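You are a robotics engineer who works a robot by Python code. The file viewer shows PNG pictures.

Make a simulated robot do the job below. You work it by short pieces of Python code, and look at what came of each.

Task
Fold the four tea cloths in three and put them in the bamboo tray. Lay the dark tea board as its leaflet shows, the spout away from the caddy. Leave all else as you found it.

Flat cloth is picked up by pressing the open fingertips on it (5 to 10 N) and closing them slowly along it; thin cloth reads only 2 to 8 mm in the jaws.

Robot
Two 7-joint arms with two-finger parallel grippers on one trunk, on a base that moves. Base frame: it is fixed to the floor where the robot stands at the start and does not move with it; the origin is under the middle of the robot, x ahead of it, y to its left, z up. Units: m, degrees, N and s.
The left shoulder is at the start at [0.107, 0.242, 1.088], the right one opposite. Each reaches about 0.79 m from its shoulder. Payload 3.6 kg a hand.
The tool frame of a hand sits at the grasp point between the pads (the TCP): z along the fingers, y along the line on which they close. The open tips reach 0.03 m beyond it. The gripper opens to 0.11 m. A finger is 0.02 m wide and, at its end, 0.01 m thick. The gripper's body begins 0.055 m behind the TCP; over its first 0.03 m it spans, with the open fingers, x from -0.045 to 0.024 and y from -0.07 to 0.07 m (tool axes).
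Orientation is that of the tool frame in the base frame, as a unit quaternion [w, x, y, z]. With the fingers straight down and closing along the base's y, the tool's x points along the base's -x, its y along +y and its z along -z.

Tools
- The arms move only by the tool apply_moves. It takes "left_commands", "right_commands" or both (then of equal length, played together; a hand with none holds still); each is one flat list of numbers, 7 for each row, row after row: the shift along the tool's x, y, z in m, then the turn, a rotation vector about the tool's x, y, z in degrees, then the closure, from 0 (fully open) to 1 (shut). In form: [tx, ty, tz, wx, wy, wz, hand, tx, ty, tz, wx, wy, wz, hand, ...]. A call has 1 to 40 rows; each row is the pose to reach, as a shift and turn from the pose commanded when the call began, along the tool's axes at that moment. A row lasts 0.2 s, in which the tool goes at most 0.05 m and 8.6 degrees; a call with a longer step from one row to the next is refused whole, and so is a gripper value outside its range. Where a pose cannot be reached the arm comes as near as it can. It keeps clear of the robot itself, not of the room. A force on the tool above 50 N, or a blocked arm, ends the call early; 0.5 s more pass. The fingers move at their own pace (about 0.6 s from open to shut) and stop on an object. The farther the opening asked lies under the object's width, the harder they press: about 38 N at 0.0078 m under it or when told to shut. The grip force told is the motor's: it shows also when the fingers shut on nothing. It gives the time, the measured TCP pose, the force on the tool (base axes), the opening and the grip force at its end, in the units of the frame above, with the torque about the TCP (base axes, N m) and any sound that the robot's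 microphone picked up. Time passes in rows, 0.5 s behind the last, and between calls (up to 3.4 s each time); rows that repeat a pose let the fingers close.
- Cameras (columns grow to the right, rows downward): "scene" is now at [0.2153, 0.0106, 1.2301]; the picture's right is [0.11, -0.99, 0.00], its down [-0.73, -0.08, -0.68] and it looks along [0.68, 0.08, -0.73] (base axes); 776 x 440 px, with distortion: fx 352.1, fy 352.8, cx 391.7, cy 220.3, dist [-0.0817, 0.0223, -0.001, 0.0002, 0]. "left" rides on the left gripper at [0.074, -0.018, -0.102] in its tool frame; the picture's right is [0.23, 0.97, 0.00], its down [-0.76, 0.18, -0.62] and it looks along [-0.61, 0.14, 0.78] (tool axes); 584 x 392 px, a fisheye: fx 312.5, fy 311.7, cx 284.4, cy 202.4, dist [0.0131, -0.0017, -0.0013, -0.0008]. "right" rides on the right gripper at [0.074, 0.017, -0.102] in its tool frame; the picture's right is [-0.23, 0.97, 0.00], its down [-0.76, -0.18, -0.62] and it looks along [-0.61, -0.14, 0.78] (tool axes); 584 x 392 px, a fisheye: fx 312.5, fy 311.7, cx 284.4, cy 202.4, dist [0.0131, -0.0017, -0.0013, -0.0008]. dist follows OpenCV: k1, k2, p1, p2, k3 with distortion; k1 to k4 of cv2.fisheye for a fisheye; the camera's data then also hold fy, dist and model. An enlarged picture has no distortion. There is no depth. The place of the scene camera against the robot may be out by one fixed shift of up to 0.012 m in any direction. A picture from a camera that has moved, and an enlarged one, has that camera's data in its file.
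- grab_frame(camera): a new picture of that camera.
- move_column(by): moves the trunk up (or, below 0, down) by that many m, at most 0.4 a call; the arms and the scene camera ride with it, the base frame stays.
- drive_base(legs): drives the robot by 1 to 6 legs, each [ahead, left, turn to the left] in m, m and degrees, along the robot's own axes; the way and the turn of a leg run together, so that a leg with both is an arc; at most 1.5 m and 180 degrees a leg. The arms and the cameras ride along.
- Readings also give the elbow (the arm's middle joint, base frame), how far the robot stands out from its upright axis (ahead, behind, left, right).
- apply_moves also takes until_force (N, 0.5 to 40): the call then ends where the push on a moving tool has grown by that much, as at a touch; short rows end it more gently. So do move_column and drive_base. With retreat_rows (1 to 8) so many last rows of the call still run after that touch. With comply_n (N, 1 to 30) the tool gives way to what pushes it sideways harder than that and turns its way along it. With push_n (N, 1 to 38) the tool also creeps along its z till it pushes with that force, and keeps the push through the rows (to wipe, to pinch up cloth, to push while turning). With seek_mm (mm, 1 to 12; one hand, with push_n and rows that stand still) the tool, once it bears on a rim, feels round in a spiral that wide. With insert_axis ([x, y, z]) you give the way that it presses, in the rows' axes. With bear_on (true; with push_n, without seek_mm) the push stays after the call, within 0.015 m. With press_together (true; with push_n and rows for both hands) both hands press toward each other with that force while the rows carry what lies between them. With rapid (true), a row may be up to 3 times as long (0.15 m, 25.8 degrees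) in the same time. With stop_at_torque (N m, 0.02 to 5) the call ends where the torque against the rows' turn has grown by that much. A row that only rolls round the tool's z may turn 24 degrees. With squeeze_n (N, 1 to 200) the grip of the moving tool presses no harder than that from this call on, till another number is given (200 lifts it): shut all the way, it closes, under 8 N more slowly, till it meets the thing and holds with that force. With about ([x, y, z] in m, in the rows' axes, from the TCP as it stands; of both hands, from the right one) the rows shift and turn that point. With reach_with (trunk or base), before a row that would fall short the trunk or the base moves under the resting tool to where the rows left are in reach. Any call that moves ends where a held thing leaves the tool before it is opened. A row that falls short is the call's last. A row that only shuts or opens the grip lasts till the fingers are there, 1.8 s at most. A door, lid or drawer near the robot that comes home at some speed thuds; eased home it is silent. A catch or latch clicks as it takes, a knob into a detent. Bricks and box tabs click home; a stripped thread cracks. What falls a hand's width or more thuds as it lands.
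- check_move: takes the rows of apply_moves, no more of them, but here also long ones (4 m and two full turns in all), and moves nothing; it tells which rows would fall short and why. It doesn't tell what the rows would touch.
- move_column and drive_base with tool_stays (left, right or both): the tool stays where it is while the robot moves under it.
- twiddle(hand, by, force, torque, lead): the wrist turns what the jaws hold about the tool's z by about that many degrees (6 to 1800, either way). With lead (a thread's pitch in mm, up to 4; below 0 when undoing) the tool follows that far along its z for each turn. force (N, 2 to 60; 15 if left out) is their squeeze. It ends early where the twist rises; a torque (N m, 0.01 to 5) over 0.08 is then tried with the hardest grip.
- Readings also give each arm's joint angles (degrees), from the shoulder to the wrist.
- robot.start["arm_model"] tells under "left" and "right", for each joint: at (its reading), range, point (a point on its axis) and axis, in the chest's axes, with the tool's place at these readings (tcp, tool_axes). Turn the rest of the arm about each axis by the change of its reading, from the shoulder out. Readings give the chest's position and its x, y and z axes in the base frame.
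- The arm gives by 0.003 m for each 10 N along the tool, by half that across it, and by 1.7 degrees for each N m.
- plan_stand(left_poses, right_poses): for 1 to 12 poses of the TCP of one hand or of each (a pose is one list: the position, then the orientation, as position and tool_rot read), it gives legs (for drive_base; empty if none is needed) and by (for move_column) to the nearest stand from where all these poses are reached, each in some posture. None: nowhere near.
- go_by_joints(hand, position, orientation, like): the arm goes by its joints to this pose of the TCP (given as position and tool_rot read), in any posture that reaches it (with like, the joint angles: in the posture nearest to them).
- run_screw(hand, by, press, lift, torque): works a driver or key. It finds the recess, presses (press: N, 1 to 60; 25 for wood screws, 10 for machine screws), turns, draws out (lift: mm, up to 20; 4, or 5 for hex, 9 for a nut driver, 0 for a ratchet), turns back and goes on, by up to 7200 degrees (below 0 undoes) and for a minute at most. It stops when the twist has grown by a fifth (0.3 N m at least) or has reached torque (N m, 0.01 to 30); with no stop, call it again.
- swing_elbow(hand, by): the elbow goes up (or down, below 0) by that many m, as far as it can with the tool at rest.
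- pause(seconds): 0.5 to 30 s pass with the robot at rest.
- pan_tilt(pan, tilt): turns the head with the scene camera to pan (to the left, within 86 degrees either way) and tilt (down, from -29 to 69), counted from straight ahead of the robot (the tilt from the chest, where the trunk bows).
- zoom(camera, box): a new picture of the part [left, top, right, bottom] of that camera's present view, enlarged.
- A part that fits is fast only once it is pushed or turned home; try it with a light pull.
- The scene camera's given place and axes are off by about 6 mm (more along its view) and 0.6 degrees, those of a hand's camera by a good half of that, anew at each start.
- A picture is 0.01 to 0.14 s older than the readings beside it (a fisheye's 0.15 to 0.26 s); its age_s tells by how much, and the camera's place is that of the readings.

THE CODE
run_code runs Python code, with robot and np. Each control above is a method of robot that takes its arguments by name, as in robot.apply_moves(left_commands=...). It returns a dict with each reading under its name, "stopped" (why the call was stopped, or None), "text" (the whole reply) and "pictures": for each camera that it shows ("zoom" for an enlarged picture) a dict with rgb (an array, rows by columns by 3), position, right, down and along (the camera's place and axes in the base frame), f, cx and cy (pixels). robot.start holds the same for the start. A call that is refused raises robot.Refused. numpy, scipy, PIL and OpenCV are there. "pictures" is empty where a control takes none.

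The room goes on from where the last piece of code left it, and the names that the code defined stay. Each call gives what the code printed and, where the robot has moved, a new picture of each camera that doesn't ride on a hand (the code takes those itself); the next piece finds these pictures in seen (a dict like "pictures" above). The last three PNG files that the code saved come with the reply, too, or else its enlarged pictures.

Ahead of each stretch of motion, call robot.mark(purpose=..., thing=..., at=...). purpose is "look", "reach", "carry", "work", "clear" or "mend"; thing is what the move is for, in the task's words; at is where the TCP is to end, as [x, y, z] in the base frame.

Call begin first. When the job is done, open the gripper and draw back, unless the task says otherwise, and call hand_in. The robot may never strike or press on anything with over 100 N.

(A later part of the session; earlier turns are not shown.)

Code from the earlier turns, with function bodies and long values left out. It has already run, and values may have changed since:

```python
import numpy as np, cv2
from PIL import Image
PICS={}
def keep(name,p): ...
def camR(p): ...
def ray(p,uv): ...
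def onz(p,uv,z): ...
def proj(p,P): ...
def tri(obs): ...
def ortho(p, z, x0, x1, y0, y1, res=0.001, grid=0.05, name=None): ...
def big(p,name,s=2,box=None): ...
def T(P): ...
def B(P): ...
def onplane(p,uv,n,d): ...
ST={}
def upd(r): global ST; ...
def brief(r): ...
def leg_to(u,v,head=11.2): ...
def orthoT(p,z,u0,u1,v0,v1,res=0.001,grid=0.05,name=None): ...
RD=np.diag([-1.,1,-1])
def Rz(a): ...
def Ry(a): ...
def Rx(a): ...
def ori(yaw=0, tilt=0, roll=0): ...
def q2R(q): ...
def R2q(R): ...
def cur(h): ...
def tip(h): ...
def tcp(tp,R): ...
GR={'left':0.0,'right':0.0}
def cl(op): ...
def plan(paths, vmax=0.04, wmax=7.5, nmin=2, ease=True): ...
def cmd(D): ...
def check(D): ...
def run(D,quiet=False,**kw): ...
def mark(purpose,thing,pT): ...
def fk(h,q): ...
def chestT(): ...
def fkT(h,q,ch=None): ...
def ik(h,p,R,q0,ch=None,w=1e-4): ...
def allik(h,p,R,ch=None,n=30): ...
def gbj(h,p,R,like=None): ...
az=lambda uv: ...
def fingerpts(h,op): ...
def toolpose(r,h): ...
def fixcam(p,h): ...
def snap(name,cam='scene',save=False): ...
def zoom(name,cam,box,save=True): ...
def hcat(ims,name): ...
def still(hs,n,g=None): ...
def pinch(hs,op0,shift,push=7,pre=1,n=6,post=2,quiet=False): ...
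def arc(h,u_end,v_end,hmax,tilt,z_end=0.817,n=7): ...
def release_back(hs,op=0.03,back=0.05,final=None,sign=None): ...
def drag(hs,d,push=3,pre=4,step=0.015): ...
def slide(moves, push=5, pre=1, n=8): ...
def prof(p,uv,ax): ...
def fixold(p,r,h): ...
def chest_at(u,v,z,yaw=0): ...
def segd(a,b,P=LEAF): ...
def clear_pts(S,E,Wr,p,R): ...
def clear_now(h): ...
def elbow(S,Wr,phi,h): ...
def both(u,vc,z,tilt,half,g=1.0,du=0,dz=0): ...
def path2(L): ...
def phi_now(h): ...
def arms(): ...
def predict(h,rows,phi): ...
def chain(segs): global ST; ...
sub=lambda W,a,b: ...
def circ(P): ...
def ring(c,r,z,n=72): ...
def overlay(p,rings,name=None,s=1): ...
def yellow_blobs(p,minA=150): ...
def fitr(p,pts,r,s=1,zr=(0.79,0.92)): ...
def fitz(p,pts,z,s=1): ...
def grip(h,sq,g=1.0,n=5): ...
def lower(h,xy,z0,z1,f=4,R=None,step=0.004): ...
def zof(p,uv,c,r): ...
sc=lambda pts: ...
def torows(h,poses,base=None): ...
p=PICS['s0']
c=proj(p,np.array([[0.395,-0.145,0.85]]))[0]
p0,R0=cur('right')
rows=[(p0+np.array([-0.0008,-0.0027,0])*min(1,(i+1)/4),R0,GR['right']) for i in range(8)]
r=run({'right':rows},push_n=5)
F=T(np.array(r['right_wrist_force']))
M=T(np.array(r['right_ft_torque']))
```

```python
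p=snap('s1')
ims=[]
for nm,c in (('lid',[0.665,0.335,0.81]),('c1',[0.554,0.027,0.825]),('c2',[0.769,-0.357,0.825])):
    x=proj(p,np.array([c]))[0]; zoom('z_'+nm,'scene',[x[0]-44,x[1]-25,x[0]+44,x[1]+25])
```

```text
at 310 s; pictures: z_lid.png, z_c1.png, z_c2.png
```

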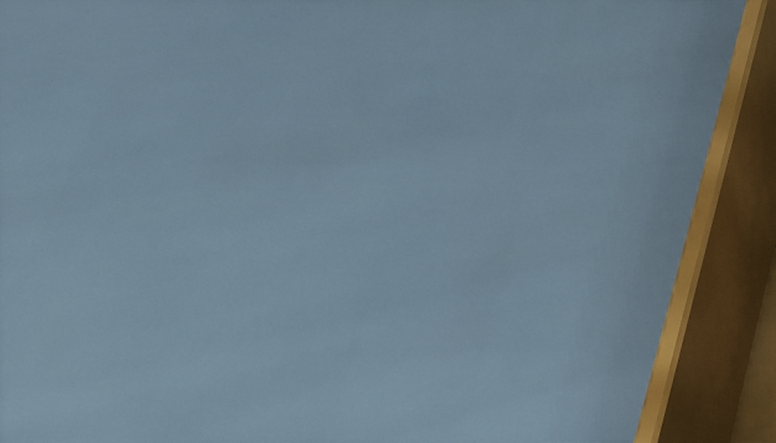

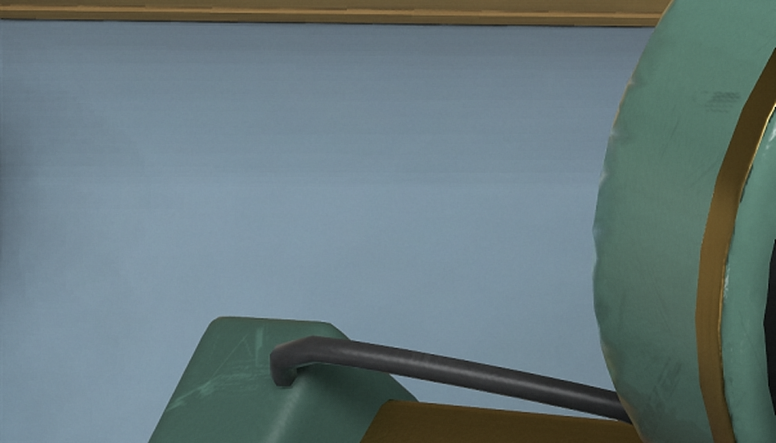

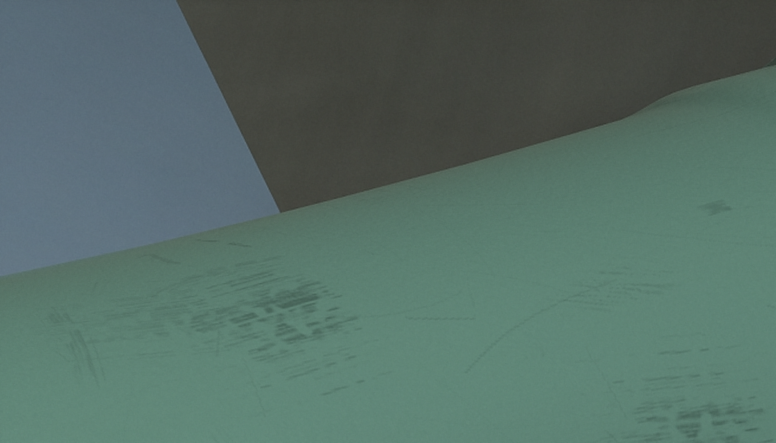

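```python
p=PICS['s1']
for nm,c in (('lid',[0.665,0.335,0.81]),('c1',[0.554,0.027,0.825]),('c2',[0.769,-0.357,0.825])):
    x=proj(p,B(np.array([c])))[0]; zoom('z_'+nm,'scene',[x[0]-48,x[1]-27,x[0]+48,x[1]+27])
```

```text
at 310 s; pictures: z_lid.png, z_c1.png, z_c2.png
```

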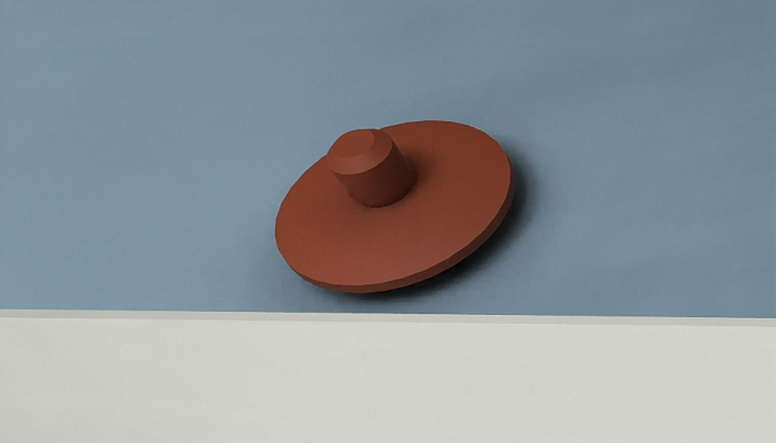

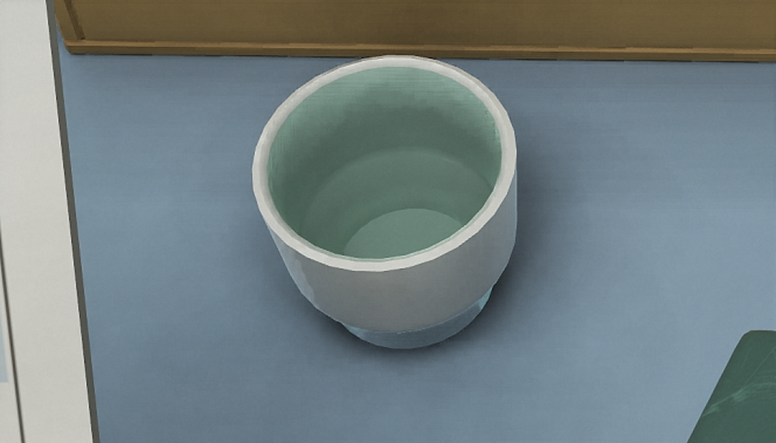

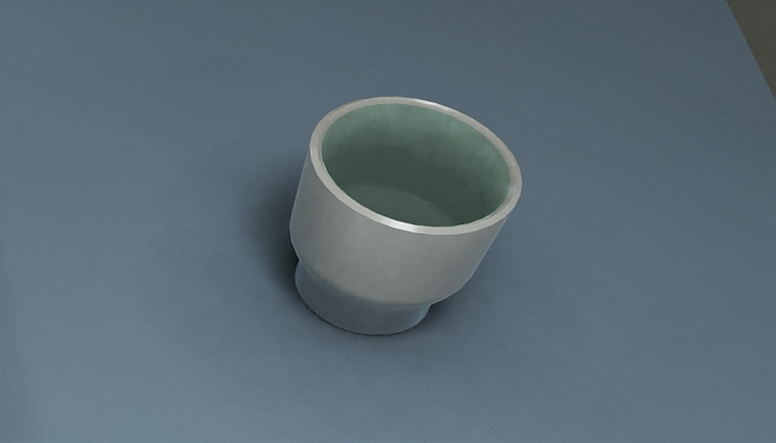

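```python
pl=PICS['z_lid']
disc=[(275,228),(285,193),(310,167),(400,123),(440,120),(480,131),(505,155),(511,180),(500,211),(470,243),(420,272),(360,287),(320,283),(290,264)]
for z in (0.809,0.812,0.815): print('disc',z,fitz(pl,disc,z))
knob=[(327,159),(335,141),(350,130),(372,128),(390,138),(391,150),(378,166),(355,175),(335,171)]
for z in (0.825,0.83,0.835): print('knob',z,fitz(pl,knob,z))
kb=[(350,198),(368,207),(390,205),(408,193),(415,175)]
for z in (0.812,0.816,0.82): print('knob base',z,fitz(pl,kb,z))
c1=[(252,172),(265,125),(310,79),(390,55),(460,68),(505,105),(517,150),(500,205),(450,250),(380,271),(310,257),(268,220)]
c2=[(309,148),(325,113),(375,97),(430,102),(485,129),(515,162),(522,187),(505,217),(450,235),(400,230),(350,205),(320,175)]
for nm,c in (('z_c1',c1),('z_c2',c2)):
    print(nm,fitz(PICS[nm],c,0.848),fitr(PICS[nm],c,0.027))
print('foot1',fitz(PICS['z_c1'],[(345,326),(365,341),(400,349),(440,343),(470,324),(487,302)],0.802))
print('foot2',fitz(PICS['z_c2'],[(296,283),(310,308),(345,329),(385,335),(415,326),(429,311)],0.802))
arms(); print(chestT())
```

```text
disc 0.809 (array([0.6756, 0.3412]), np.float64(0.028963634118310523), 0.0006356804514394548)
disc 0.812 (array([0.6729, 0.3387]), np.float64(0.028794388106713482), 0.0006319659182239881)
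disc 0.815 (array([0.6703, 0.3363]), np.float64(0.028625142095120494), 0.0006282513850118104)
knob 0.825 (array([0.6785, 0.3435]), np.float64(0.008204607209356563), 0.0007190252851271423)
knob 0.83 (array([0.674 , 0.3392]), np.float64(0.008122132267531603), 0.000711797447552719)
knob 0.835 (array([0.6694, 0.335 ]), np.float64(0.00803965732574217), 0.0007045696099477351)
knob base 0.812 (array([0.6784, 0.3436]), np.float64(0.008019370562598535), 0.00035031121187197554)
knob base 0.816 (array([0.6749, 0.3403]), np.float64(0.007956522830850035), 0.00034756582614682736)
knob base 0.82 (array([0.6713, 0.3369]), np.float64(0.007893675099244168), 0.00034482044053526107)
z_c1 (array([0.5541, 0.0264]), np.float64(0.026978620315540842), 0.00034598965885511077) (array([0.5544, 0.0265]), 0.8476, 0.0003)
z_c2 (array([ 0.769 , -0.3569]), np.float64(0.026510329182467297), 0.0008542944231082587) (array([ 0.7791, -0.3621]), 0.8392, 0.0009)
foot1 (array([0.5544, 0.0269]), np.float64(0.017868740421636733), 0.00010558382353707818)
foot2 (array([ 0.771, -0.358]), np.float64(0.01801829181518473), 7.20095722923711e-05)
  clear 0.116 0.056 phi 27.1 -1.6
(array([ 0.1144, -0.0812,  1.1896]), array([[ 0.9893, -0.0154,  0.1454],
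       [ 0.0152,  0.9999,  0.0023],
       [-0.1454,  0.    ,  0.9894]]))
at 310 s; pictures: none, as the robot has not moved
```

```python
def oriP(az,pitch,camaway=True):
    # closing line across the azimuth az; the body leans back (against az) by pitch
    return Rz(az)@Ry(-pitch)@Rz(180 if camaway else 0)@RD
print(np.round(oriP(0,25),2))
def brief_check(D):
    t=check(D); return t[:600]
pr,Rr=cur('right'); pl_,Rl=cur('left')
up=(pr+[0,0,0.09],ori(270),0.0)
pre=(np.array([0.735,-0.355,0.93]),oriP(0,25),cl(0.08)); gr=(np.array([0.768,-0.357,0.845]),oriP(0,25),cl(0.08))
D=plan({'right':[up,pre,gr]}); print('cup2',brief_check(D))
for v in (-0.043,-0.147,-0.25,-0.352):
    for az in (45,90,120):
        D=plan({'right':[up,(np.array([0.45,-0.3,0.98]),oriP(az/2,25),0.5),(np.array([0.285,v,0.93]),oriP(az,25),0.5),(np.array([0.285,v,0.866]),oriP(az,25),0.5)]})
        print(v,az,brief_check(D).replace('\n',' | '))
```

```text
[[ 0.91 -0.    0.42]
 [-0.   -1.    0.  ]
 [ 0.42 -0.   -0.91]]
cup2 every row is in reach
-0.043 45 right hand would fall short: row 17, 18, 19, 20, 21, 22, 23, 24, 25, 26, 27, 28 (row 17: joint 4 at its end (1 is at the shoulder); short by 0.018 m and 2.0 degrees; the last pose is in reach with the trunk moved by 0.15 m; with reach_with the robot looks for a place from which the rows are in reach)
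-0.043 90 right hand would fall short: row 16, 17, 18, 19, 20, 21, 22, 23, 24, 25 (row 16: joint 4 at its end (1 is at the shoulder); short by 0.038 m and 4.0 degrees; the last pose is in reach with the trunk moved by 0.05 m; with reach_with the robot looks for a place from which the rows are in reach)
-0.043 120 right hand would fall short: row 18, 19, 20, 21, 22 (row 18: the arm would meet the robot's body; short by 0.029 m and 6.0 degrees; another posture of the arm reaches the last pose; with reach_with the robot looks for a place from which the rows are in reach)
-0.147 45 right hand would fall short: row 16, 17, 18, 19, 20, 21, 22, 23, 24, 25 (row 16: joint 4 at its end (1 is at the shoulder); short by 0.008 m and 1.0 degrees; the last pose is in reach with the trunk moved by 0.1 m; with reach_with the robot looks for a place from which the rows are in reach)
-0.147 90 right hand would fall short: row 14, 15, 16, 17, 18, 19, 20, 21 (row 14: joint 4 at its end (1 is at the shoulder); short by 0.029 m and 4.0 degrees; the last pose is in reach with the trunk moved by 0.05 m; with reach_with the robot looks for a place from which the rows are in reach)
-0.147 120 right hand would fall short: row 13, 14, 15, 16, 17 (row 13: joint 4 at its end (1 is at the shoulder); short by 0.036 m and 6.0 degrees; another posture of the arm reaches the last pose; with reach_with the robot looks for a place from which the rows are in reach)
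-0.25 45 right hand would fall short: row 17, 18, 19, 20, 21, 22, 23, 24 (row 17: joint 4 at its end (1 is at the shoulder); short by 0.026 m and 3.0 degrees; the last pose is in reach with the trunk moved by 0.1 m; with reach_with the robot looks for a place from which the rows are in reach)
-0.25 90 right hand would fall short: row 13, 14, 15, 16, 17, 18, 19 (row 13: joint 4 at its end (1 is at the shoulder); short by 0.034 m and 6.0 degrees; the last pose is in reach with the trunk moved by 0.05 m; with reach_with the robot looks for a place from which the rows are in reach)
-0.25 120 right hand would fall short: row 13, 14, 15, 16, 17, 18, 19 (row 13: joint 4, 7 at its end (1 is at the shoulder); short by 0.023 m and 5.0 degrees; the last pose is in reach with the trunk moved by 0.05 m; with reach_with the robot looks for a place from which the rows are in reach)
-0.352 45 right hand would fall short: row 16, 17, 18, 19, 20, 21, 22, 23 (row 16: joint 4 at its end (1 is at the shoulder); short by 0.022 m and 4.0 degrees; the last pose is in reach with the trunk moved by 0.05 m; with reach_with the robot looks for a place from which the rows are in reach)
-0.352 90 right hand would fall short: row 13, 14, 15, 16, 17, 18, 19 (row 13: joint 4 at its end (1 is at the shoulder); short by 0.02 m and 4.0 degrees; the last pose is in reach with the trunk moved by 0.05 m; with reach_with the robot looks for a place from which the rows are in reach)
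-0.352 120 right hand would fall short: row 14, 15, 16, 17, 18, 19 (row 14: joint 4, 7 at its end (1 is at the shoulder); short by 0.017 m and 4.0 degrees; another posture of the arm reaches the last pose; with reach_with the robot looks for a place from which the rows are in reach)
at 310 s; pictures: scene
```

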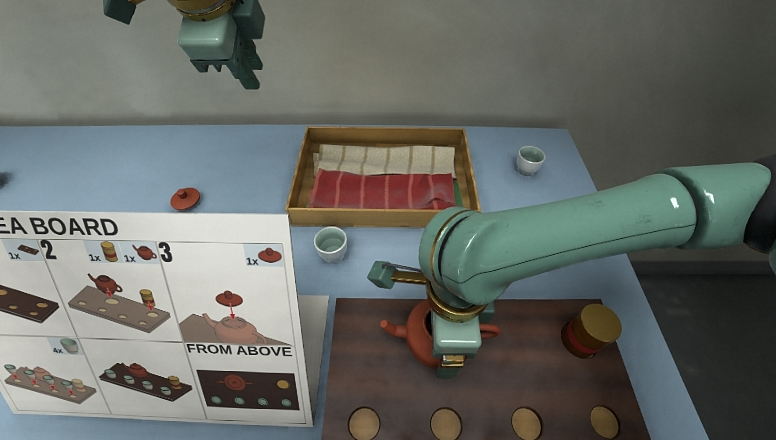

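```python
LID=np.array([0.673,0.339]); C1=np.array([0.5544,0.0267]); C2=np.array([0.770,-0.357])
RL=oriP(18,15)
lidg=tcp([LID[0],LID[1],0.822],RL); lidpre=lidg-RL[:,2]*0.02+np.array([0,0,0.055])
print(lidg,lidpre)
for pit in (10,15,20):
    R_=oriP(18,pit); g_=tcp([LID[0],LID[1],0.822],R_)
    print(pit,[predict('left',[(g_,R_,0)],ph) for ph in (15,20,27,35,50)])
D=plan({'left':[(np.array([0.655,0.27,1.03]),oriP(45,20),cl(0.03)),(lidpre,RL,cl(0.045)),(lidg,RL,cl(0.045))]})
print(predict('left',D['left'],27)); print(check(D))
RPo=oriP(-45,15)
D=plan({'left':[(lidpre,RL,0.9),(np.array([0.64,0.2,0.97]),oriP(5,15),.9),(np.array([0.58,-0.04,0.99]),oriP(-20,15),.9),(np.array([0.42,-0.15,0.98]),RPo,.9),(tcp([0.391,-0.149,0.895],RPo),RPo,.9)]})
print(predict('left',D['left'],27)); print(predict('left',D['left'],15)); print(check(D))
```

```text
[0.6656 0.3366 0.851 ] [0.6607 0.335  0.9253]
10 [[0.013], [0.02], [0.028], [0.038], [0.053]]
15 [[0.007], [0.014], [0.024], [0.034], [0.05]]
20 [[-0.0], [0.007], [0.017], [0.027], [0.043]]
[0.117, 0.117, 0.117, 0.116, 0.114, 0.113, 0.114, 0.115, 0.118, 0.108, 0.084, 0.059, 0.033, 0.024]
every row is in reach
[0.111, 0.102, 0.098, 0.097, 0.1, 0.105, 0.104, 0.095, 0.088, 0.082, 0.079, 0.076, 0.075, 0.075, 0.078, 0.086, 0.097, 0.106, 0.112, 0.113, 0.109, 0.104, 0.099, 0.091, 0.087, 0.081, 0.077, 0.075, 0.07, 0.062, 0.059, 0.063, 0.071, 0.075, 0.074, 0.071, 0.069]
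[0.111, 0.102, 0.098, 0.097, 0.1, 0.1, 0.089, 0.08, 0.073, 0.067, 0.063, 0.061, 0.059, 0.059, 0.062, 0.07, 0.08, 0.09, 0.096, 0.1, 0.104, 0.104, 0.099, 0.091, 0.087, 0.081, 0.077, 0.075, 0.07, 0.062, 0.059, 0.063, 0.071, 0.075, 0.074, 0.071, 0.069]
left hand would fall short: row 31, 32, 33, 34, 35, 36, 37 (row 31: the arm would meet the other arm; short by 0.018 m and 2.0 degrees; the last pose is in reach with the trunk moved by -0.2 m; with reach_with the robot looks for a place from which the rows are in reach)
at 310 s; pictures: scene
```

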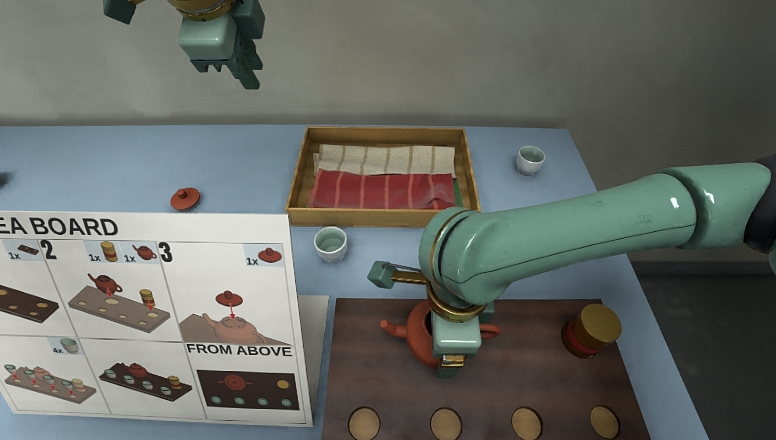

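```python
RL=oriP(18,10); RC2=oriP(0,25)
lidg=tcp([LID[0],LID[1],0.822],RL); lidpre=lidg-RL[:,2]*0.02+np.array([0,0,0.04])
pr,Rr=cur('right')
mark('clear','teapot',pr+[0,0,0.08])
r=run({'right':[(pr,Rr,0.0)]*3+[(pr+[0,0,dz],Rr,0.0) for dz in (0.008,0.025,0.05,0.075)]},squeeze_n=200)
snap('r1','right'); snap('s2')
c2pre=np.array([0.742,-0.357,0.905])
mark('reach','teapot lid',lidpre)
D=plan({'right':[(np.array([0.56,-0.27,0.965]),oriP(45,12),cl(0.095)),(c2pre,RC2,cl(0.085))],
        'left':[(np.array([0.66,0.26,1.03]),oriP(50,15),cl(0.03)),(lidpre,RL,cl(0.045))]})
print(len(D['left']),predict('left',D['left'],27)); t=check(D); print(t)
if t.startswith('every'):
    r=run(D); arms()
    snap('l2','left'); snap('r2','right')
    hcat([PICS['l2']['rgb'],PICS['r2']['rgb']],'h2')
    Image.fromarray(PICS['r1']['rgb']).save('r1.png')
```

```text
t 312.4 stopped None
  left T [0.6474 0.1159 1.1068] F [0.0, -0.2, -0.3] open 0.0199 gf 0.0 elbT [0.3635 0.3164 1.3258] q [132.0, 33.6, -121.1, 94.8, 116.7, -74.4, -12.3]
  right T [ 0.3913 -0.1496  0.9431] F [0.5, 0.0, -0.4] open 0.11 gf 0.0 elbT [ 0.4287 -0.4345  1.1669] q [95.2, 27.1, -98.4, 128.9, 113.2, -101.5, -135.2]
  baseT [ 0.0612 -0.0844] 12.0 chestT [ 0.1141 -0.0811  1.1895] travel [-0.303, 0.46]
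   ["right joints allow a turn about the tool's z of: [350.0, -40.0]"]
14 [0.116, 0.116, 0.116, 0.117, 0.118, 0.12, 0.123, 0.123, 0.125, 0.12, 0.105, 0.09, 0.075, 0.069]
every row is in reach
t 316.0 stopped None
  left T [0.6646 0.3362 0.9108] F [0.2, -0.5, 0.2] open 0.044 gf 0.1 elbT [0.3593 0.3733 1.183 ] q [100.2, 46.9, -111.8, 65.4, 115.1, -75.2, -123.0]
  right T [ 0.7416 -0.3576  0.9031] F [0.7, -0.7, -0.2] open 0.084 gf 0.1 elbT [ 0.4028 -0.4783  1.1261] q [85.3, 36.1, -87.7, 65.7, 87.4, -70.0, -124.8]
  baseT [ 0.0612 -0.0844] 12.0 chestT [ 0.1146 -0.081   1.1888] travel [-0.303, 0.46]
   ["left joints allow a turn about the tool's z of: [50.0, -300.0]", "right joints allow a turn about the tool's z of: [290.0, -40.0]"]
  clear 0.058 0.388 phi 18.3 -0.9
at 316 s; pictures: scene, h2.png, r1.png
```

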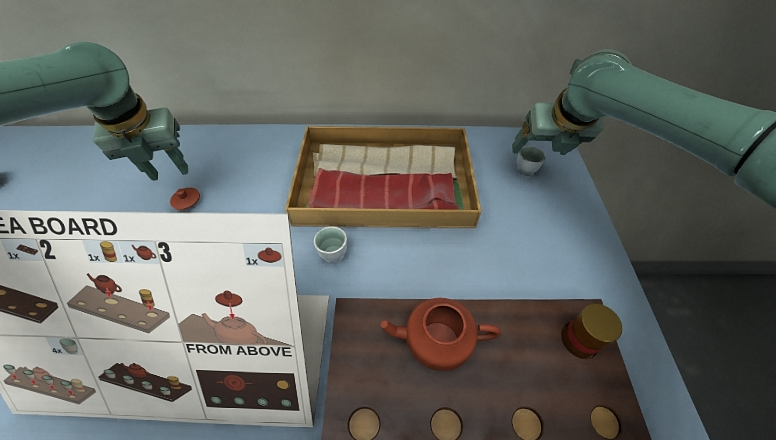

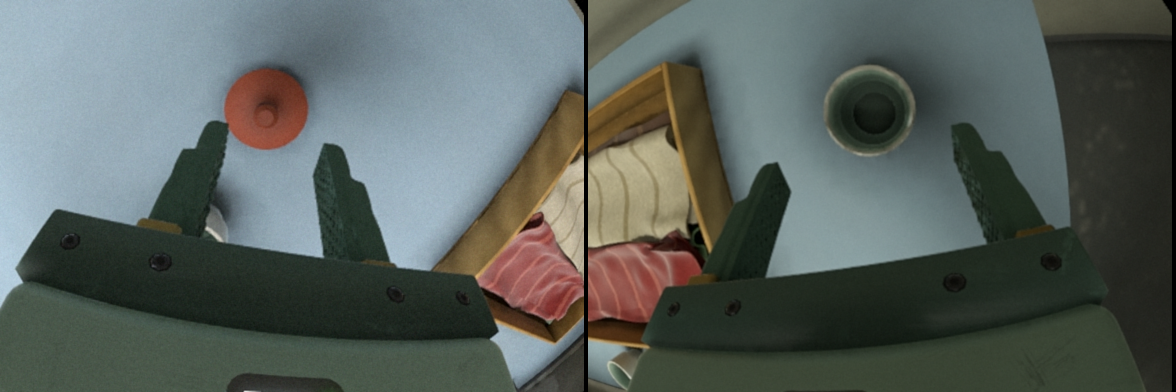

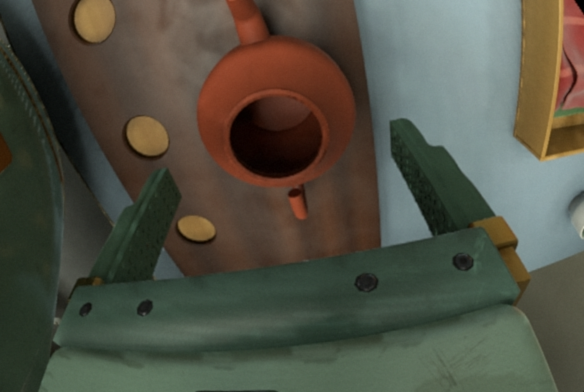

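```python
zoom('zl','left',[195,62,335,156]); zoom('zr','right',[207,60,357,160])
x=proj(PICS['s2'],B(np.array([[0.394,-0.146,0.86]])))[0]; zoom('zp','scene',[x[0]-85,x[1]-48,x[0]+85,x[1]+48])
```

```text
at 316 s; pictures: zl.png, zr.png, zp.png
```

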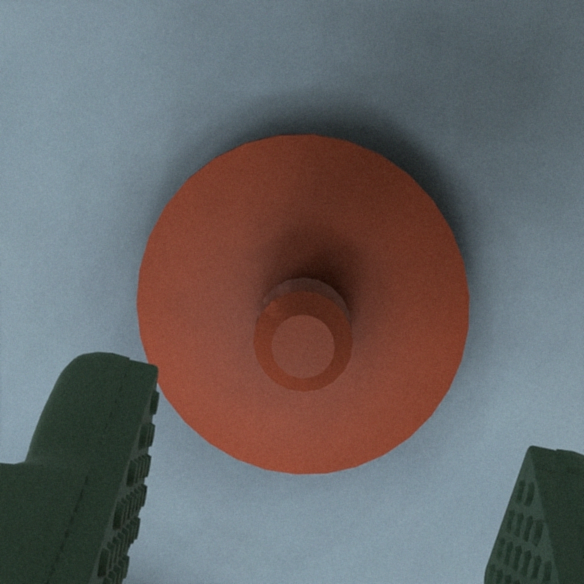

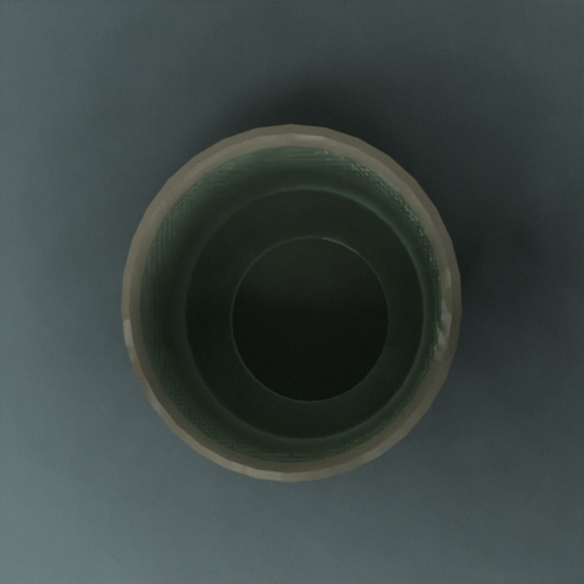

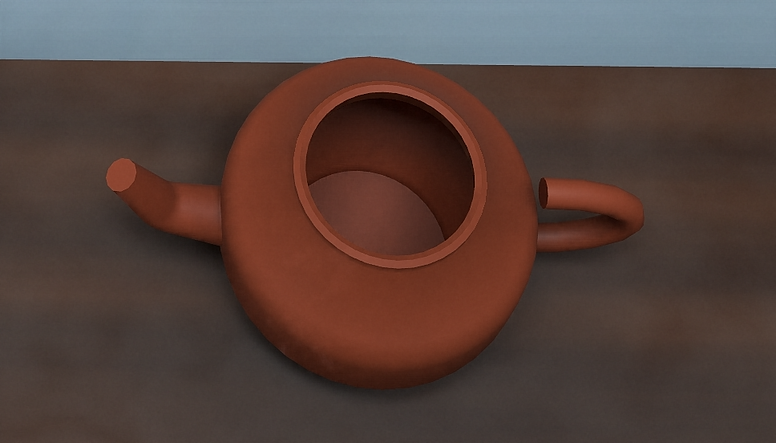

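```python
zl=PICS['zl']; zr=PICS['zr']; zp=PICS['zp']
dl=[(137,300),(157,220),(215,158),(300,134),(385,155),(445,215),(469,300),(448,388),(390,448),(305,474),(220,453),(170,405)]
for z in (0.809,0.812,0.815): print('disc',z,fitz(zl,dl,z))
print(fitr(zl,dl,0.0288))
kt=[(272,346),(303,315),(334,346),(303,378)]; ke=[(253,341),(303,291),(353,341),(303,391)]
for z in (0.828,0.831,0.834,0.837): print('knob',z,fitz(zl,kt,z)[:2],fitz(zl,ke,z)[:2])
X,e=tri([(zl,(303,346.5)),(PICS['z_lid'],(354,142))]); print('knob top tri',T(X),e)
X,e=tri([(zl,(303,304)),(PICS['z_lid'],(394,203))]); print('disc tri',T(X),e)
cr=[(122,300),(140,222),(200,152),(290,124),(380,151),(440,215),(462,300),(442,385),(380,453),(290,481),(205,456),(143,390)]
print('cup',fitz(zr,cr,0.848),fitr(zr,cr,0.0268))
po=[(293,165),(305,120),(340,90),(385,81),(435,95),(470,127),(487,175),(478,220),(445,255),(395,268),(345,255),(308,215)]
pi=[(306,165),(317,127),(345,101),(385,92),(430,104),(461,134),(475,177),(466,215),(438,244),(395,256),(350,243),(318,208)]
for z in (0.882,0.886,0.89): print('pot',z,fitz(zp,po,z),fitz(zp,pi,z))
print(list(PICS.keys())[-60:])
```

```text
disc 0.809 (array([0.6713, 0.3416]), np.float64(0.029201535197300708), 0.000519258403507087)
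disc 0.812 (array([0.6719, 0.3419]), np.float64(0.028792977277789004), 0.0005119934726934457)
disc 0.815 (array([0.6725, 0.3422]), np.float64(0.02838441935829532), 0.0005047285418589113)
(array([0.6719, 0.3419]), 0.8119, 0.0005)
knob 0.828 (array([0.6705, 0.3411]), np.float64(0.005048319348610008)) (array([0.6712, 0.3415]), np.float64(0.008051810831002466))
knob 0.831 (array([0.6711, 0.3414]), np.float64(0.004970821388280471)) (array([0.6718, 0.3418]), np.float64(0.007928205552923385))
knob 0.834 (array([0.6718, 0.3417]), np.float64(0.004893323427861431)) (array([0.6725, 0.3421]), np.float64(0.0078046002749006214))
knob 0.837 (array([0.6724, 0.3421]), np.float64(0.00481582546750994)) (array([0.6731, 0.3424]), np.float64(0.007680994996814032))
knob top tri [0.6729 0.3403 0.8333] [0.0018033094336519506, 0.0018033094336519747]
disc tri [0.6739 0.3417 0.8092] [0.001391568684531513, 0.0013915686845315854]
cup (array([ 0.7791, -0.3618]), np.float64(0.026489576584168444), 0.00016932940094752796) (array([ 0.7793, -0.3616]), 0.8459, 0.0002)
pot 0.882 (array([ 0.4005, -0.1456]), np.float64(0.028254954243672713), 0.0005105492784928181) (array([ 0.4005, -0.1458]), np.float64(0.024628876130167416), 0.00040195879815650704)
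pot 0.886 (array([ 0.3989, -0.145 ]), np.float64(0.02799779880117796), 0.0005059026411501771) (array([ 0.3989, -0.1452]), np.float64(0.024404722536271316), 0.0003983004700649391)
pot 0.89 (array([ 0.3973, -0.1444]), np.float64(0.027740643358688637), 0.0005012560038018497) (array([ 0.3973, -0.1446]), np.float64(0.024180568942363086), 0.0003946421419861873)
['s0', 'left0', 'right0', 's1', 'z1', 'z2', 'z3', 'b', 's2', 's3', 'left1', 'right1', 'a', 's4', 'red0', 'brown0', 'c', 'l2', 'r2', 'zr', 'zl', 'l3', 'r3', 'ztleft', 'ztright', 'l4', 'r4', 'a1', 'b1', 'l5', 'r5', 's5', 'b2', 's6', 's7', 'tray0', 'brd0', 'pot0', 's8', 'redS', 'tmp', 'redL', 'redR', 'pot1', 'cad1', 'r6', 'rc1', 'rc2', 'h1', 'h2', 'r0', 'z_lid', 'z_c1', 'z_c2', 'r1', 'zp']
at 316 s; pictures: none, as the robot has not moved
```

```python
lidg=tcp([0.6727,0.342,0.8225],RL)
RC2=oriP(0,27); c2g=np.array([0.7745,-0.3612,0.845])
mark('reach','teapot lid',lidg)
r=robot.swing_elbow(hand='left',by=0.035); brief(r); arms()
D=plan({'left':[(lidg+[-0.001,0,0.02],RL,cl(0.04)),(lidg,RL,cl(0.036))],'right':[(c2g+[-0.008,0,0.02],RC2,cl(0.08)),(c2g,RC2,cl(0.075))]},vmax=0.018)
print(predict('left',D['left'],phi_now('left'))); t=check(D); print(t)
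if t.startswith('every'):
    r=run(D,until_force=6); arms()
    snap('l3','left'); snap('r3','right'); hcat([PICS['l3']['rgb'],PICS['r3']['rgb']],'h2')
```

```text
t 317.1 stopped None
  left T [0.6648 0.3367 0.9111] F [0.1, -0.1, 0.0] open 0.044 gf 0.2 elbT [0.3701 0.36   1.2139] q [109.2, 42.8, -130.9, 65.0, 125.3, -65.3, -128.4]
  right T [ 0.7416 -0.3575  0.9034] F [0.9, -0.6, -0.5] open 0.084 gf 0.0 elbT [ 0.4018 -0.4779  1.1271] q [85.2, 36.0, -87.8, 65.6, 87.3, -69.9, -124.9]
  baseT [ 0.0612 -0.0844] 12.0 chestT [ 0.1146 -0.0809  1.1894] travel [-0.303, 0.46]
  clear 0.077 0.387 phi 33.1 -0.8
[0.074, 0.066, 0.057, 0.047, 0.039, 0.035]
every row is in reach
t 320.3 stopped None
  left T [0.668  0.3402 0.8522] F [-0.1, 0.0, 0.3] open 0.037 gf 0.1 elbT [0.3759 0.3536 1.167 ] q [97.5, 41.7, -122.3, 58.5, 118.4, -62.4, -130.0]
  right T [ 0.7745 -0.3608  0.8456] F [0.3, -0.8, -0.1] open 0.0759 gf 0.3 elbT [ 0.4167 -0.4292  1.0931] q [79.5, 26.2, -85.6, 44.8, 84.9, -58.5, -138.8]
  baseT [ 0.0612 -0.0844] 12.0 chestT [ 0.1146 -0.0808  1.1886] travel [-0.303, 0.46]
   ["left joints allow a turn about the tool's z of: [40.0, -310.0]", "right joints allow a turn about the tool's z of: [310.0, -30.0]"]
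  clear 0.031 0.389 phi 29.5 -2.5
at 320 s; pictures: scene, h2.png
```

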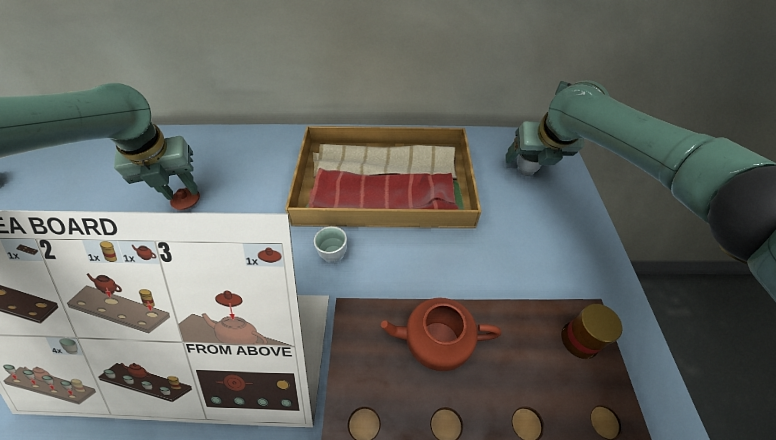

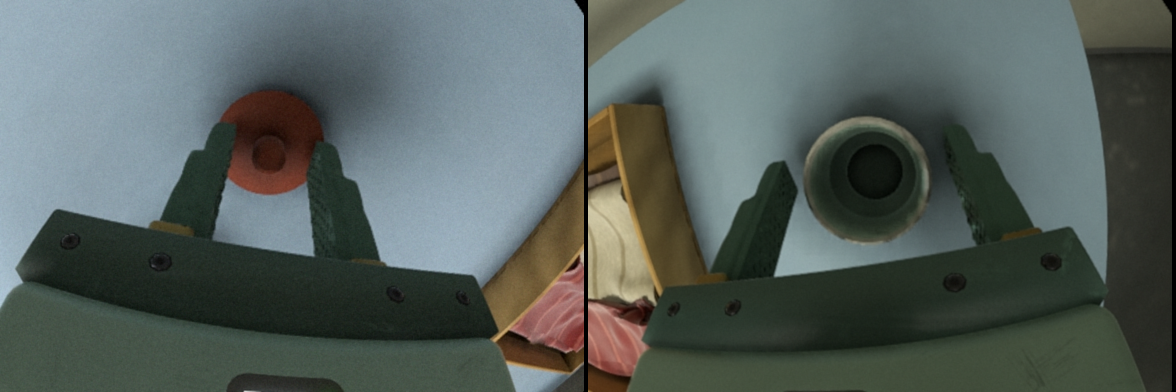

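```python
r=run(still(['left','right'],6,g=1.0),squeeze_n=12)
zoom('zl4','left',[195,85,345,200]); zoom('zr4','right',[195,105,365,255])
G_l=cur('left'); G_r=cur('right')
```

```text
t 323.2 stopped None
  left T [0.6684 0.3403 0.8524] F [0.0, -0.2, -0.1] open 0.0151 gf 10.2 elbT [0.3769 0.3526 1.166 ] q [97.3, 41.5, -121.9, 57.9, 118.7, -62.9, -130.3]
  right T [ 0.7747 -0.3606  0.8456] F [0.5, -0.6, -0.2] open 0.0538 gf 11.0 elbT [ 0.4176 -0.4286  1.093 ] q [79.5, 25.9, -85.3, 44.2, 85.2, -58.9, -139.2]
  baseT [ 0.0612 -0.0844] 12.0 chestT [ 0.1147 -0.0808  1.1886] travel [-0.303, 0.46]
   ["left joints allow a turn about the tool's z of: [40.0, -310.0]", "right joints allow a turn about the tool's z of: [310.0, -30.0]"]
at 323 s; pictures: scene, zl4.png, zr4.png
```

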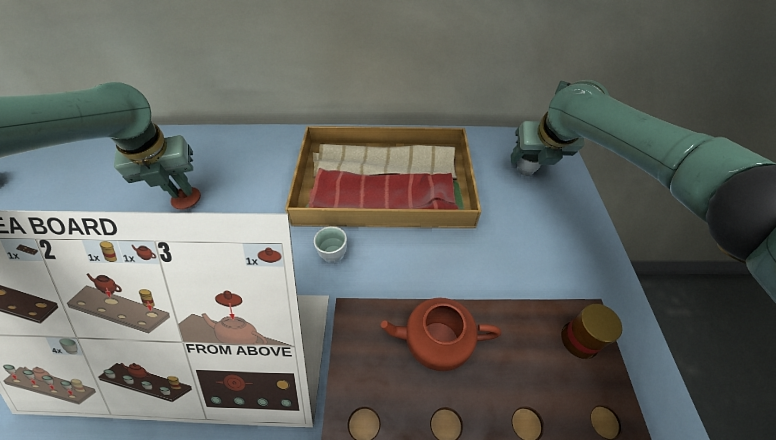

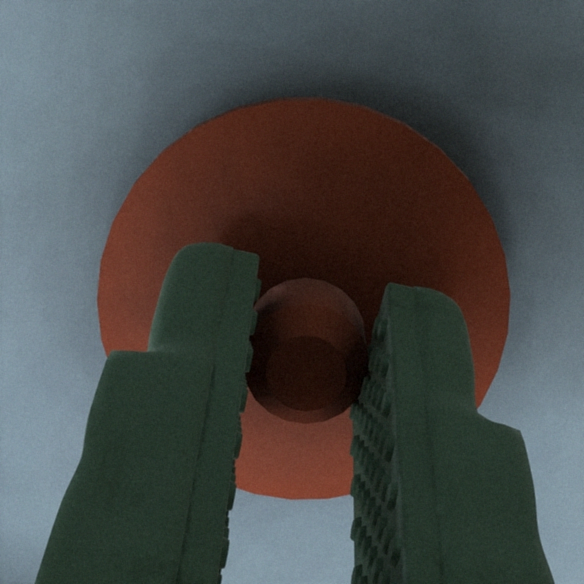

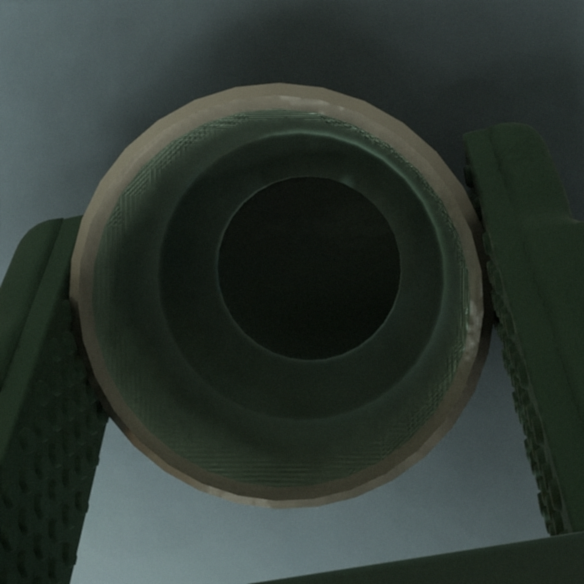

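```python
dl=[(97,295),(112,215),(160,150),(230,108),(305,97),(380,110),(455,160),(498,230),(510,300),(492,385),(300,499),(245,491)]
c,rr,e=fitz(PICS['zl4'],dl,0.812); print('lid',c,rr,e); LIDT=G_l[1].T@(np.r_[c,0.812]-G_l[0]); LIDN=G_l[1].T@np.array([0,0,1.]); print(LIDT)
cr=[(70,290),(90,195),(160,118),(280,82),(380,107),(460,180),(492,290),(470,390),(400,465),(280,507),(180,480),(105,405)]
print('cup',fitz(PICS['zr4'],cr,0.847),fitr(PICS['zr4'],cr,0.0268))
c,rr,e=fitz(PICS['zr4'],cr,0.847); CUPT={'right':G_r[1].T@(np.r_[c,0.802]-G_r[0])}; print(CUPT)
RPo=oriP(-40,10); pl_,_=cur('left'); pr,_=cur('right')
Hl=np.array([0.432,-0.112,0.978]); Wr_=np.array([0.60,-0.42,0.95])
D=chain([({'left':[(pl_+[0,0,0.05],RL,1.0),(np.array([0.645,0.20,0.975]),oriP(5,10),1.0),(np.array([0.57,-0.01,0.995]),oriP(-22,10),1.0),(Hl,RPo,1.0)],
           'right':[(pr+[-0.008,0,0.04],RC2,1.0),(np.array([0.71,-0.385,0.935]),oriP(3,27),1.0),(np.array([0.64,-0.41,0.948]),oriP(8,27),1.0),(Wr_,oriP(10,27),1.0)]},dict(vmax=0.036))])
print(len(D['left']),min(predict('left',D['left'],20)),predict('left',D['left'],20)); t=check(D); print(t)
if t.startswith('every'):
    mark('carry','teapot lid',Hl)
    r=run(D); arms()
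    snap('l5','left'); snap('r5','right'); hcat([PICS['l5']['rgb'],PICS['r5']['rgb']],'h2')
```

```text
lid [0.6726 0.3403] 0.02885536618005286 0.00020992424951470773
[-0.0032  0.0015  0.0405]
cup (array([ 0.7808, -0.3618]), np.float64(0.026330924804808756), 0.0005646504156361573) (array([ 0.7805, -0.3615]), 0.8448, 0.0006)
{'right': array([-0.0142,  0.0013,  0.0417])}
19 0.029 [0.029, 0.051, 0.067, 0.083, 0.097, 0.107, 0.114, 0.118, 0.116, 0.102, 0.086, 0.075, 0.067, 0.059, 0.049, 0.038, 0.031, 0.036, 0.04]
every row is in reach
t 327.5 stopped None
  left T [ 0.4315 -0.1122  0.9776] F [0.3, 0.2, -0.8] open 0.0151 gf 10.1 elbT [0.4263 0.1714 1.286 ] q [118.5, 6.1, -112.5, 114.4, 110.6, -69.7, -95.3]
  right T [ 0.5997 -0.4201  0.9495] F [0.8, -0.8, -0.8] open 0.0538 gf 10.4 elbT [ 0.2788 -0.6006  1.1579] q [84.8, 68.6, -86.4, 108.3, 86.3, -70.7, -124.6]
  baseT [ 0.0612 -0.0844] 12.0 chestT [ 0.1139 -0.081   1.191 ] travel [-0.303, 0.46]
   ["left joints allow a turn about the tool's z of: [80.0, -320.0]", "right joints allow a turn about the tool's z of: [290.0, -40.0]"]
  clear 0.04 0.375 phi 28.1 1.8
at 327 s; pictures: scene, h2.png
```

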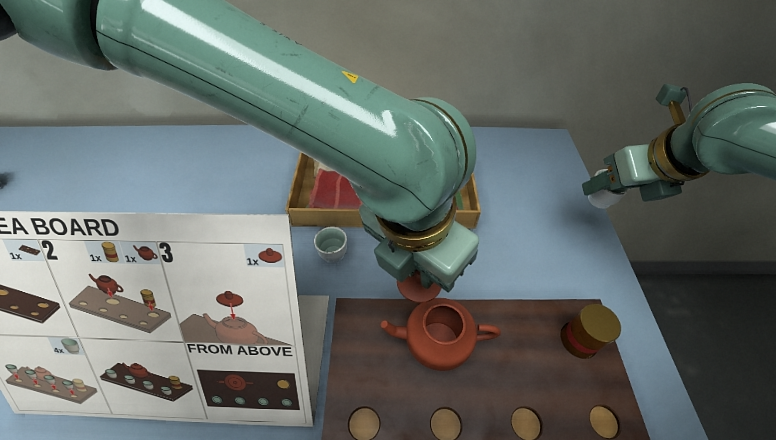

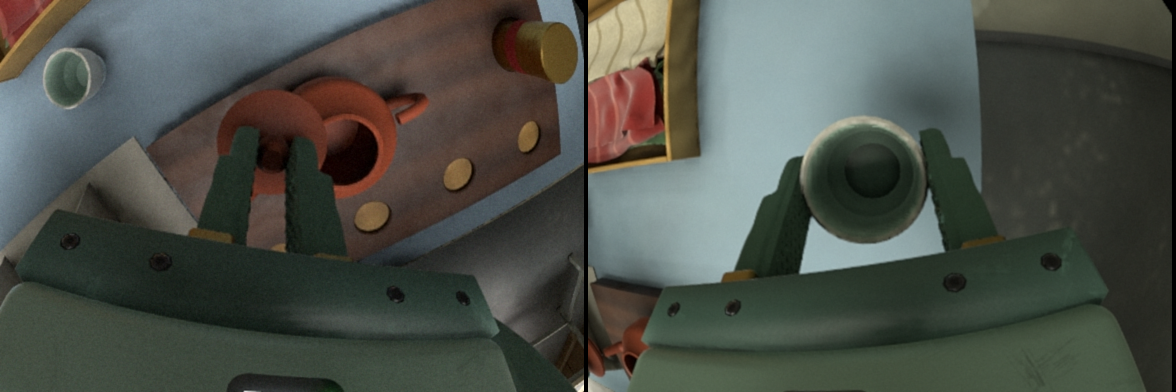

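```python
zoom('zl5','left',[295,95,405,205]); zoom('zl5b','left',[195,85,345,200])
zoom('zs5','scene',[380,255,510,375])
```

```text
at 327 s; pictures: zl5.png, zl5b.png, zs5.png
```

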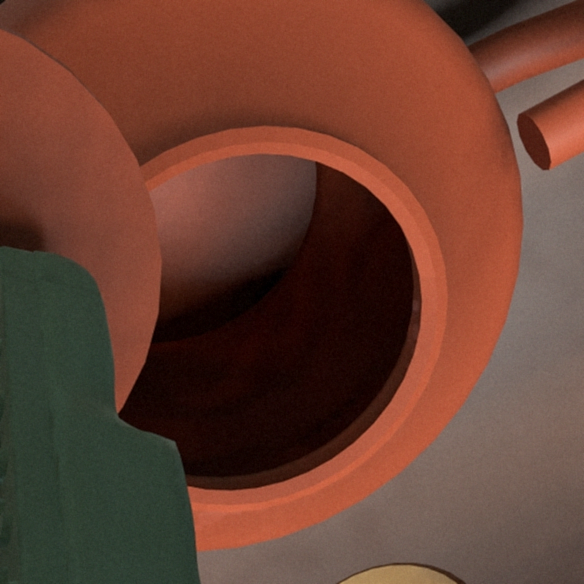

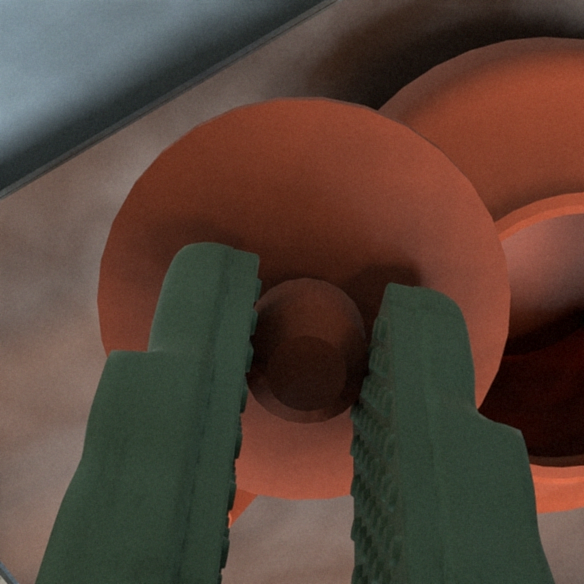

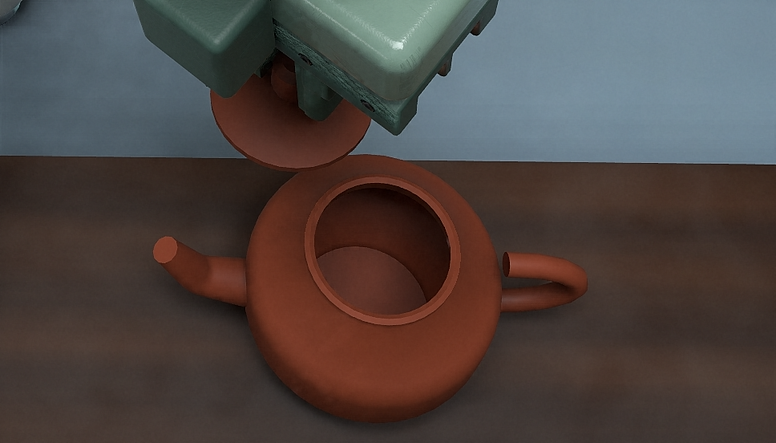

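```python
z5=PICS['zl5']
pi5=[(152,191),(200,165),(262,153),(320,162),(370,189),(404,232),(421,290),(417,345),(392,405),(350,448),(295,478),(240,490),(192,488)]
for z in (0.882,0.886,0.89): print('pot L',z,fitz(z5,pi5,z))
print(fitr(z5,pi5,0.0244))
pl_,Rl=cur('left'); lidc=pl_+Rl@LIDT; print('lid by left',lidc)
zs=PICS['zs5']
ds=[(211,98),(217,122),(235,146),(262,162),(295,168),(330,162),(355,146),(369,122)]
print('lid scene',fitz(zs,ds,lidc[2]),fitr(zs,ds,0.0288,zr=(0.85,1.0)))
pis=[(315,240),(325,210),(347,189),(378,183),(412,192),(437,215),(451,252),(443,286),(420,308),(386,316),(350,305),(325,277)]
print('pot scene',fitz(zs,pis,0.886),fitr(zs,pis,0.0244))
print('recesses by left cam')
for b in yellow_blobs(PICS['l5'],100): print(len(b),fitz(PICS['l5'],b,0.8225))
zoom('zl5c','left',[25,35,125,125]); 
hcat([PICS['pot1']['rgb']],'old')
```

```text
pot L 0.882 (array([ 0.3875, -0.1526]), np.float64(0.02600353814607989), 0.0003153131762938209)
pot L 0.886 (array([ 0.3892, -0.1523]), np.float64(0.025504230874716677), 0.0003092586862895909)
pot L 0.89 (array([ 0.391 , -0.1521]), np.float64(0.025004923603344536), 0.000303204196290343)
(array([ 0.3931, -0.1518]), 0.8948, 0.0003)
lid by left [ 0.4334 -0.1159  0.9372]
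lid scene (array([ 0.4325, -0.1106]), np.float64(0.02794609071380125), 0.00027636385615691095) (array([ 0.4389, -0.1116]), 0.9254, 0.0003)
pot scene (array([ 0.3986, -0.1452]), np.float64(0.024403541849767237), 0.0003994567717426796) (array([ 0.3986, -0.1452]), 0.8861, 0.0004)
recesses by left cam
88 (array([ 0.2855, -0.1562]), np.float64(0.017639580370324693), 0.0011761924455343173)
85 (array([ 0.2869, -0.261 ]), np.float64(0.01775364485204149), 0.0011427016939820588)
71 (array([ 0.2877, -0.3663]), np.float64(0.01708242986258109), 0.0019544642986128458)
159 (array([ 0.367 , -0.4388]), np.float64(0.033940424050301315), 0.006605502421547831)
228 (array([0.6137, 0.0461]), np.float64(0.043940678959900566), 0.035862966485317165)
at 327 s; pictures: zl5c.png, old.png
```

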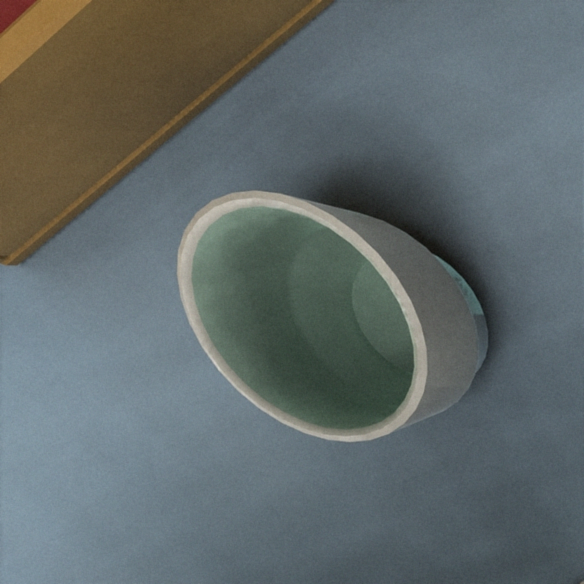

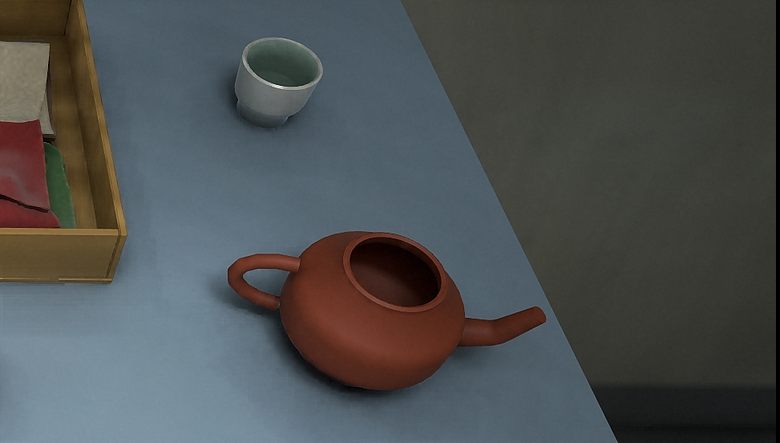

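```python
pl_,Rl=cur('left')
tgt=np.array([0.3915,-0.1472,0.9565])
mark('carry','teapot lid',[0.3915,-0.1472,0.94])
D=plan({'left':[(tgt+[0.008,0.007,0.012],RPo,1.0),(tgt,RPo,1.0)]},vmax=0.02)
r=run(D); arms()
zoom('zl6','left',[185,50,365,215]); zoom('zs6','scene',[380,255,510,375])
```

```text
t 329.4 stopped None
  left T [ 0.3911 -0.1468  0.9561] F [-0.1, -0.2, -0.6] open 0.0151 gf 10.7 elbT [0.4248 0.1218 1.2828] q [118.0, -3.2, -113.7, 114.8, 106.1, -67.0, -85.2]
  right T [ 0.5997 -0.4204  0.9496] F [0.7, -0.6, -0.8] open 0.0538 gf 10.7 elbT [ 0.2788 -0.6006  1.1579] q [84.7, 68.5, -86.5, 108.2, 86.2, -70.6, -124.6]
  baseT [ 0.0612 -0.0844] 12.0 chestT [ 0.1133 -0.0815  1.1918] travel [-0.303, 0.46]
   ["left joints allow a turn about the tool's z of: [90.0, -290.0]"]
  clear 0.075 0.375 phi 30.6 1.8
at 329 s; pictures: scene, zl6.png, zs6.png
```

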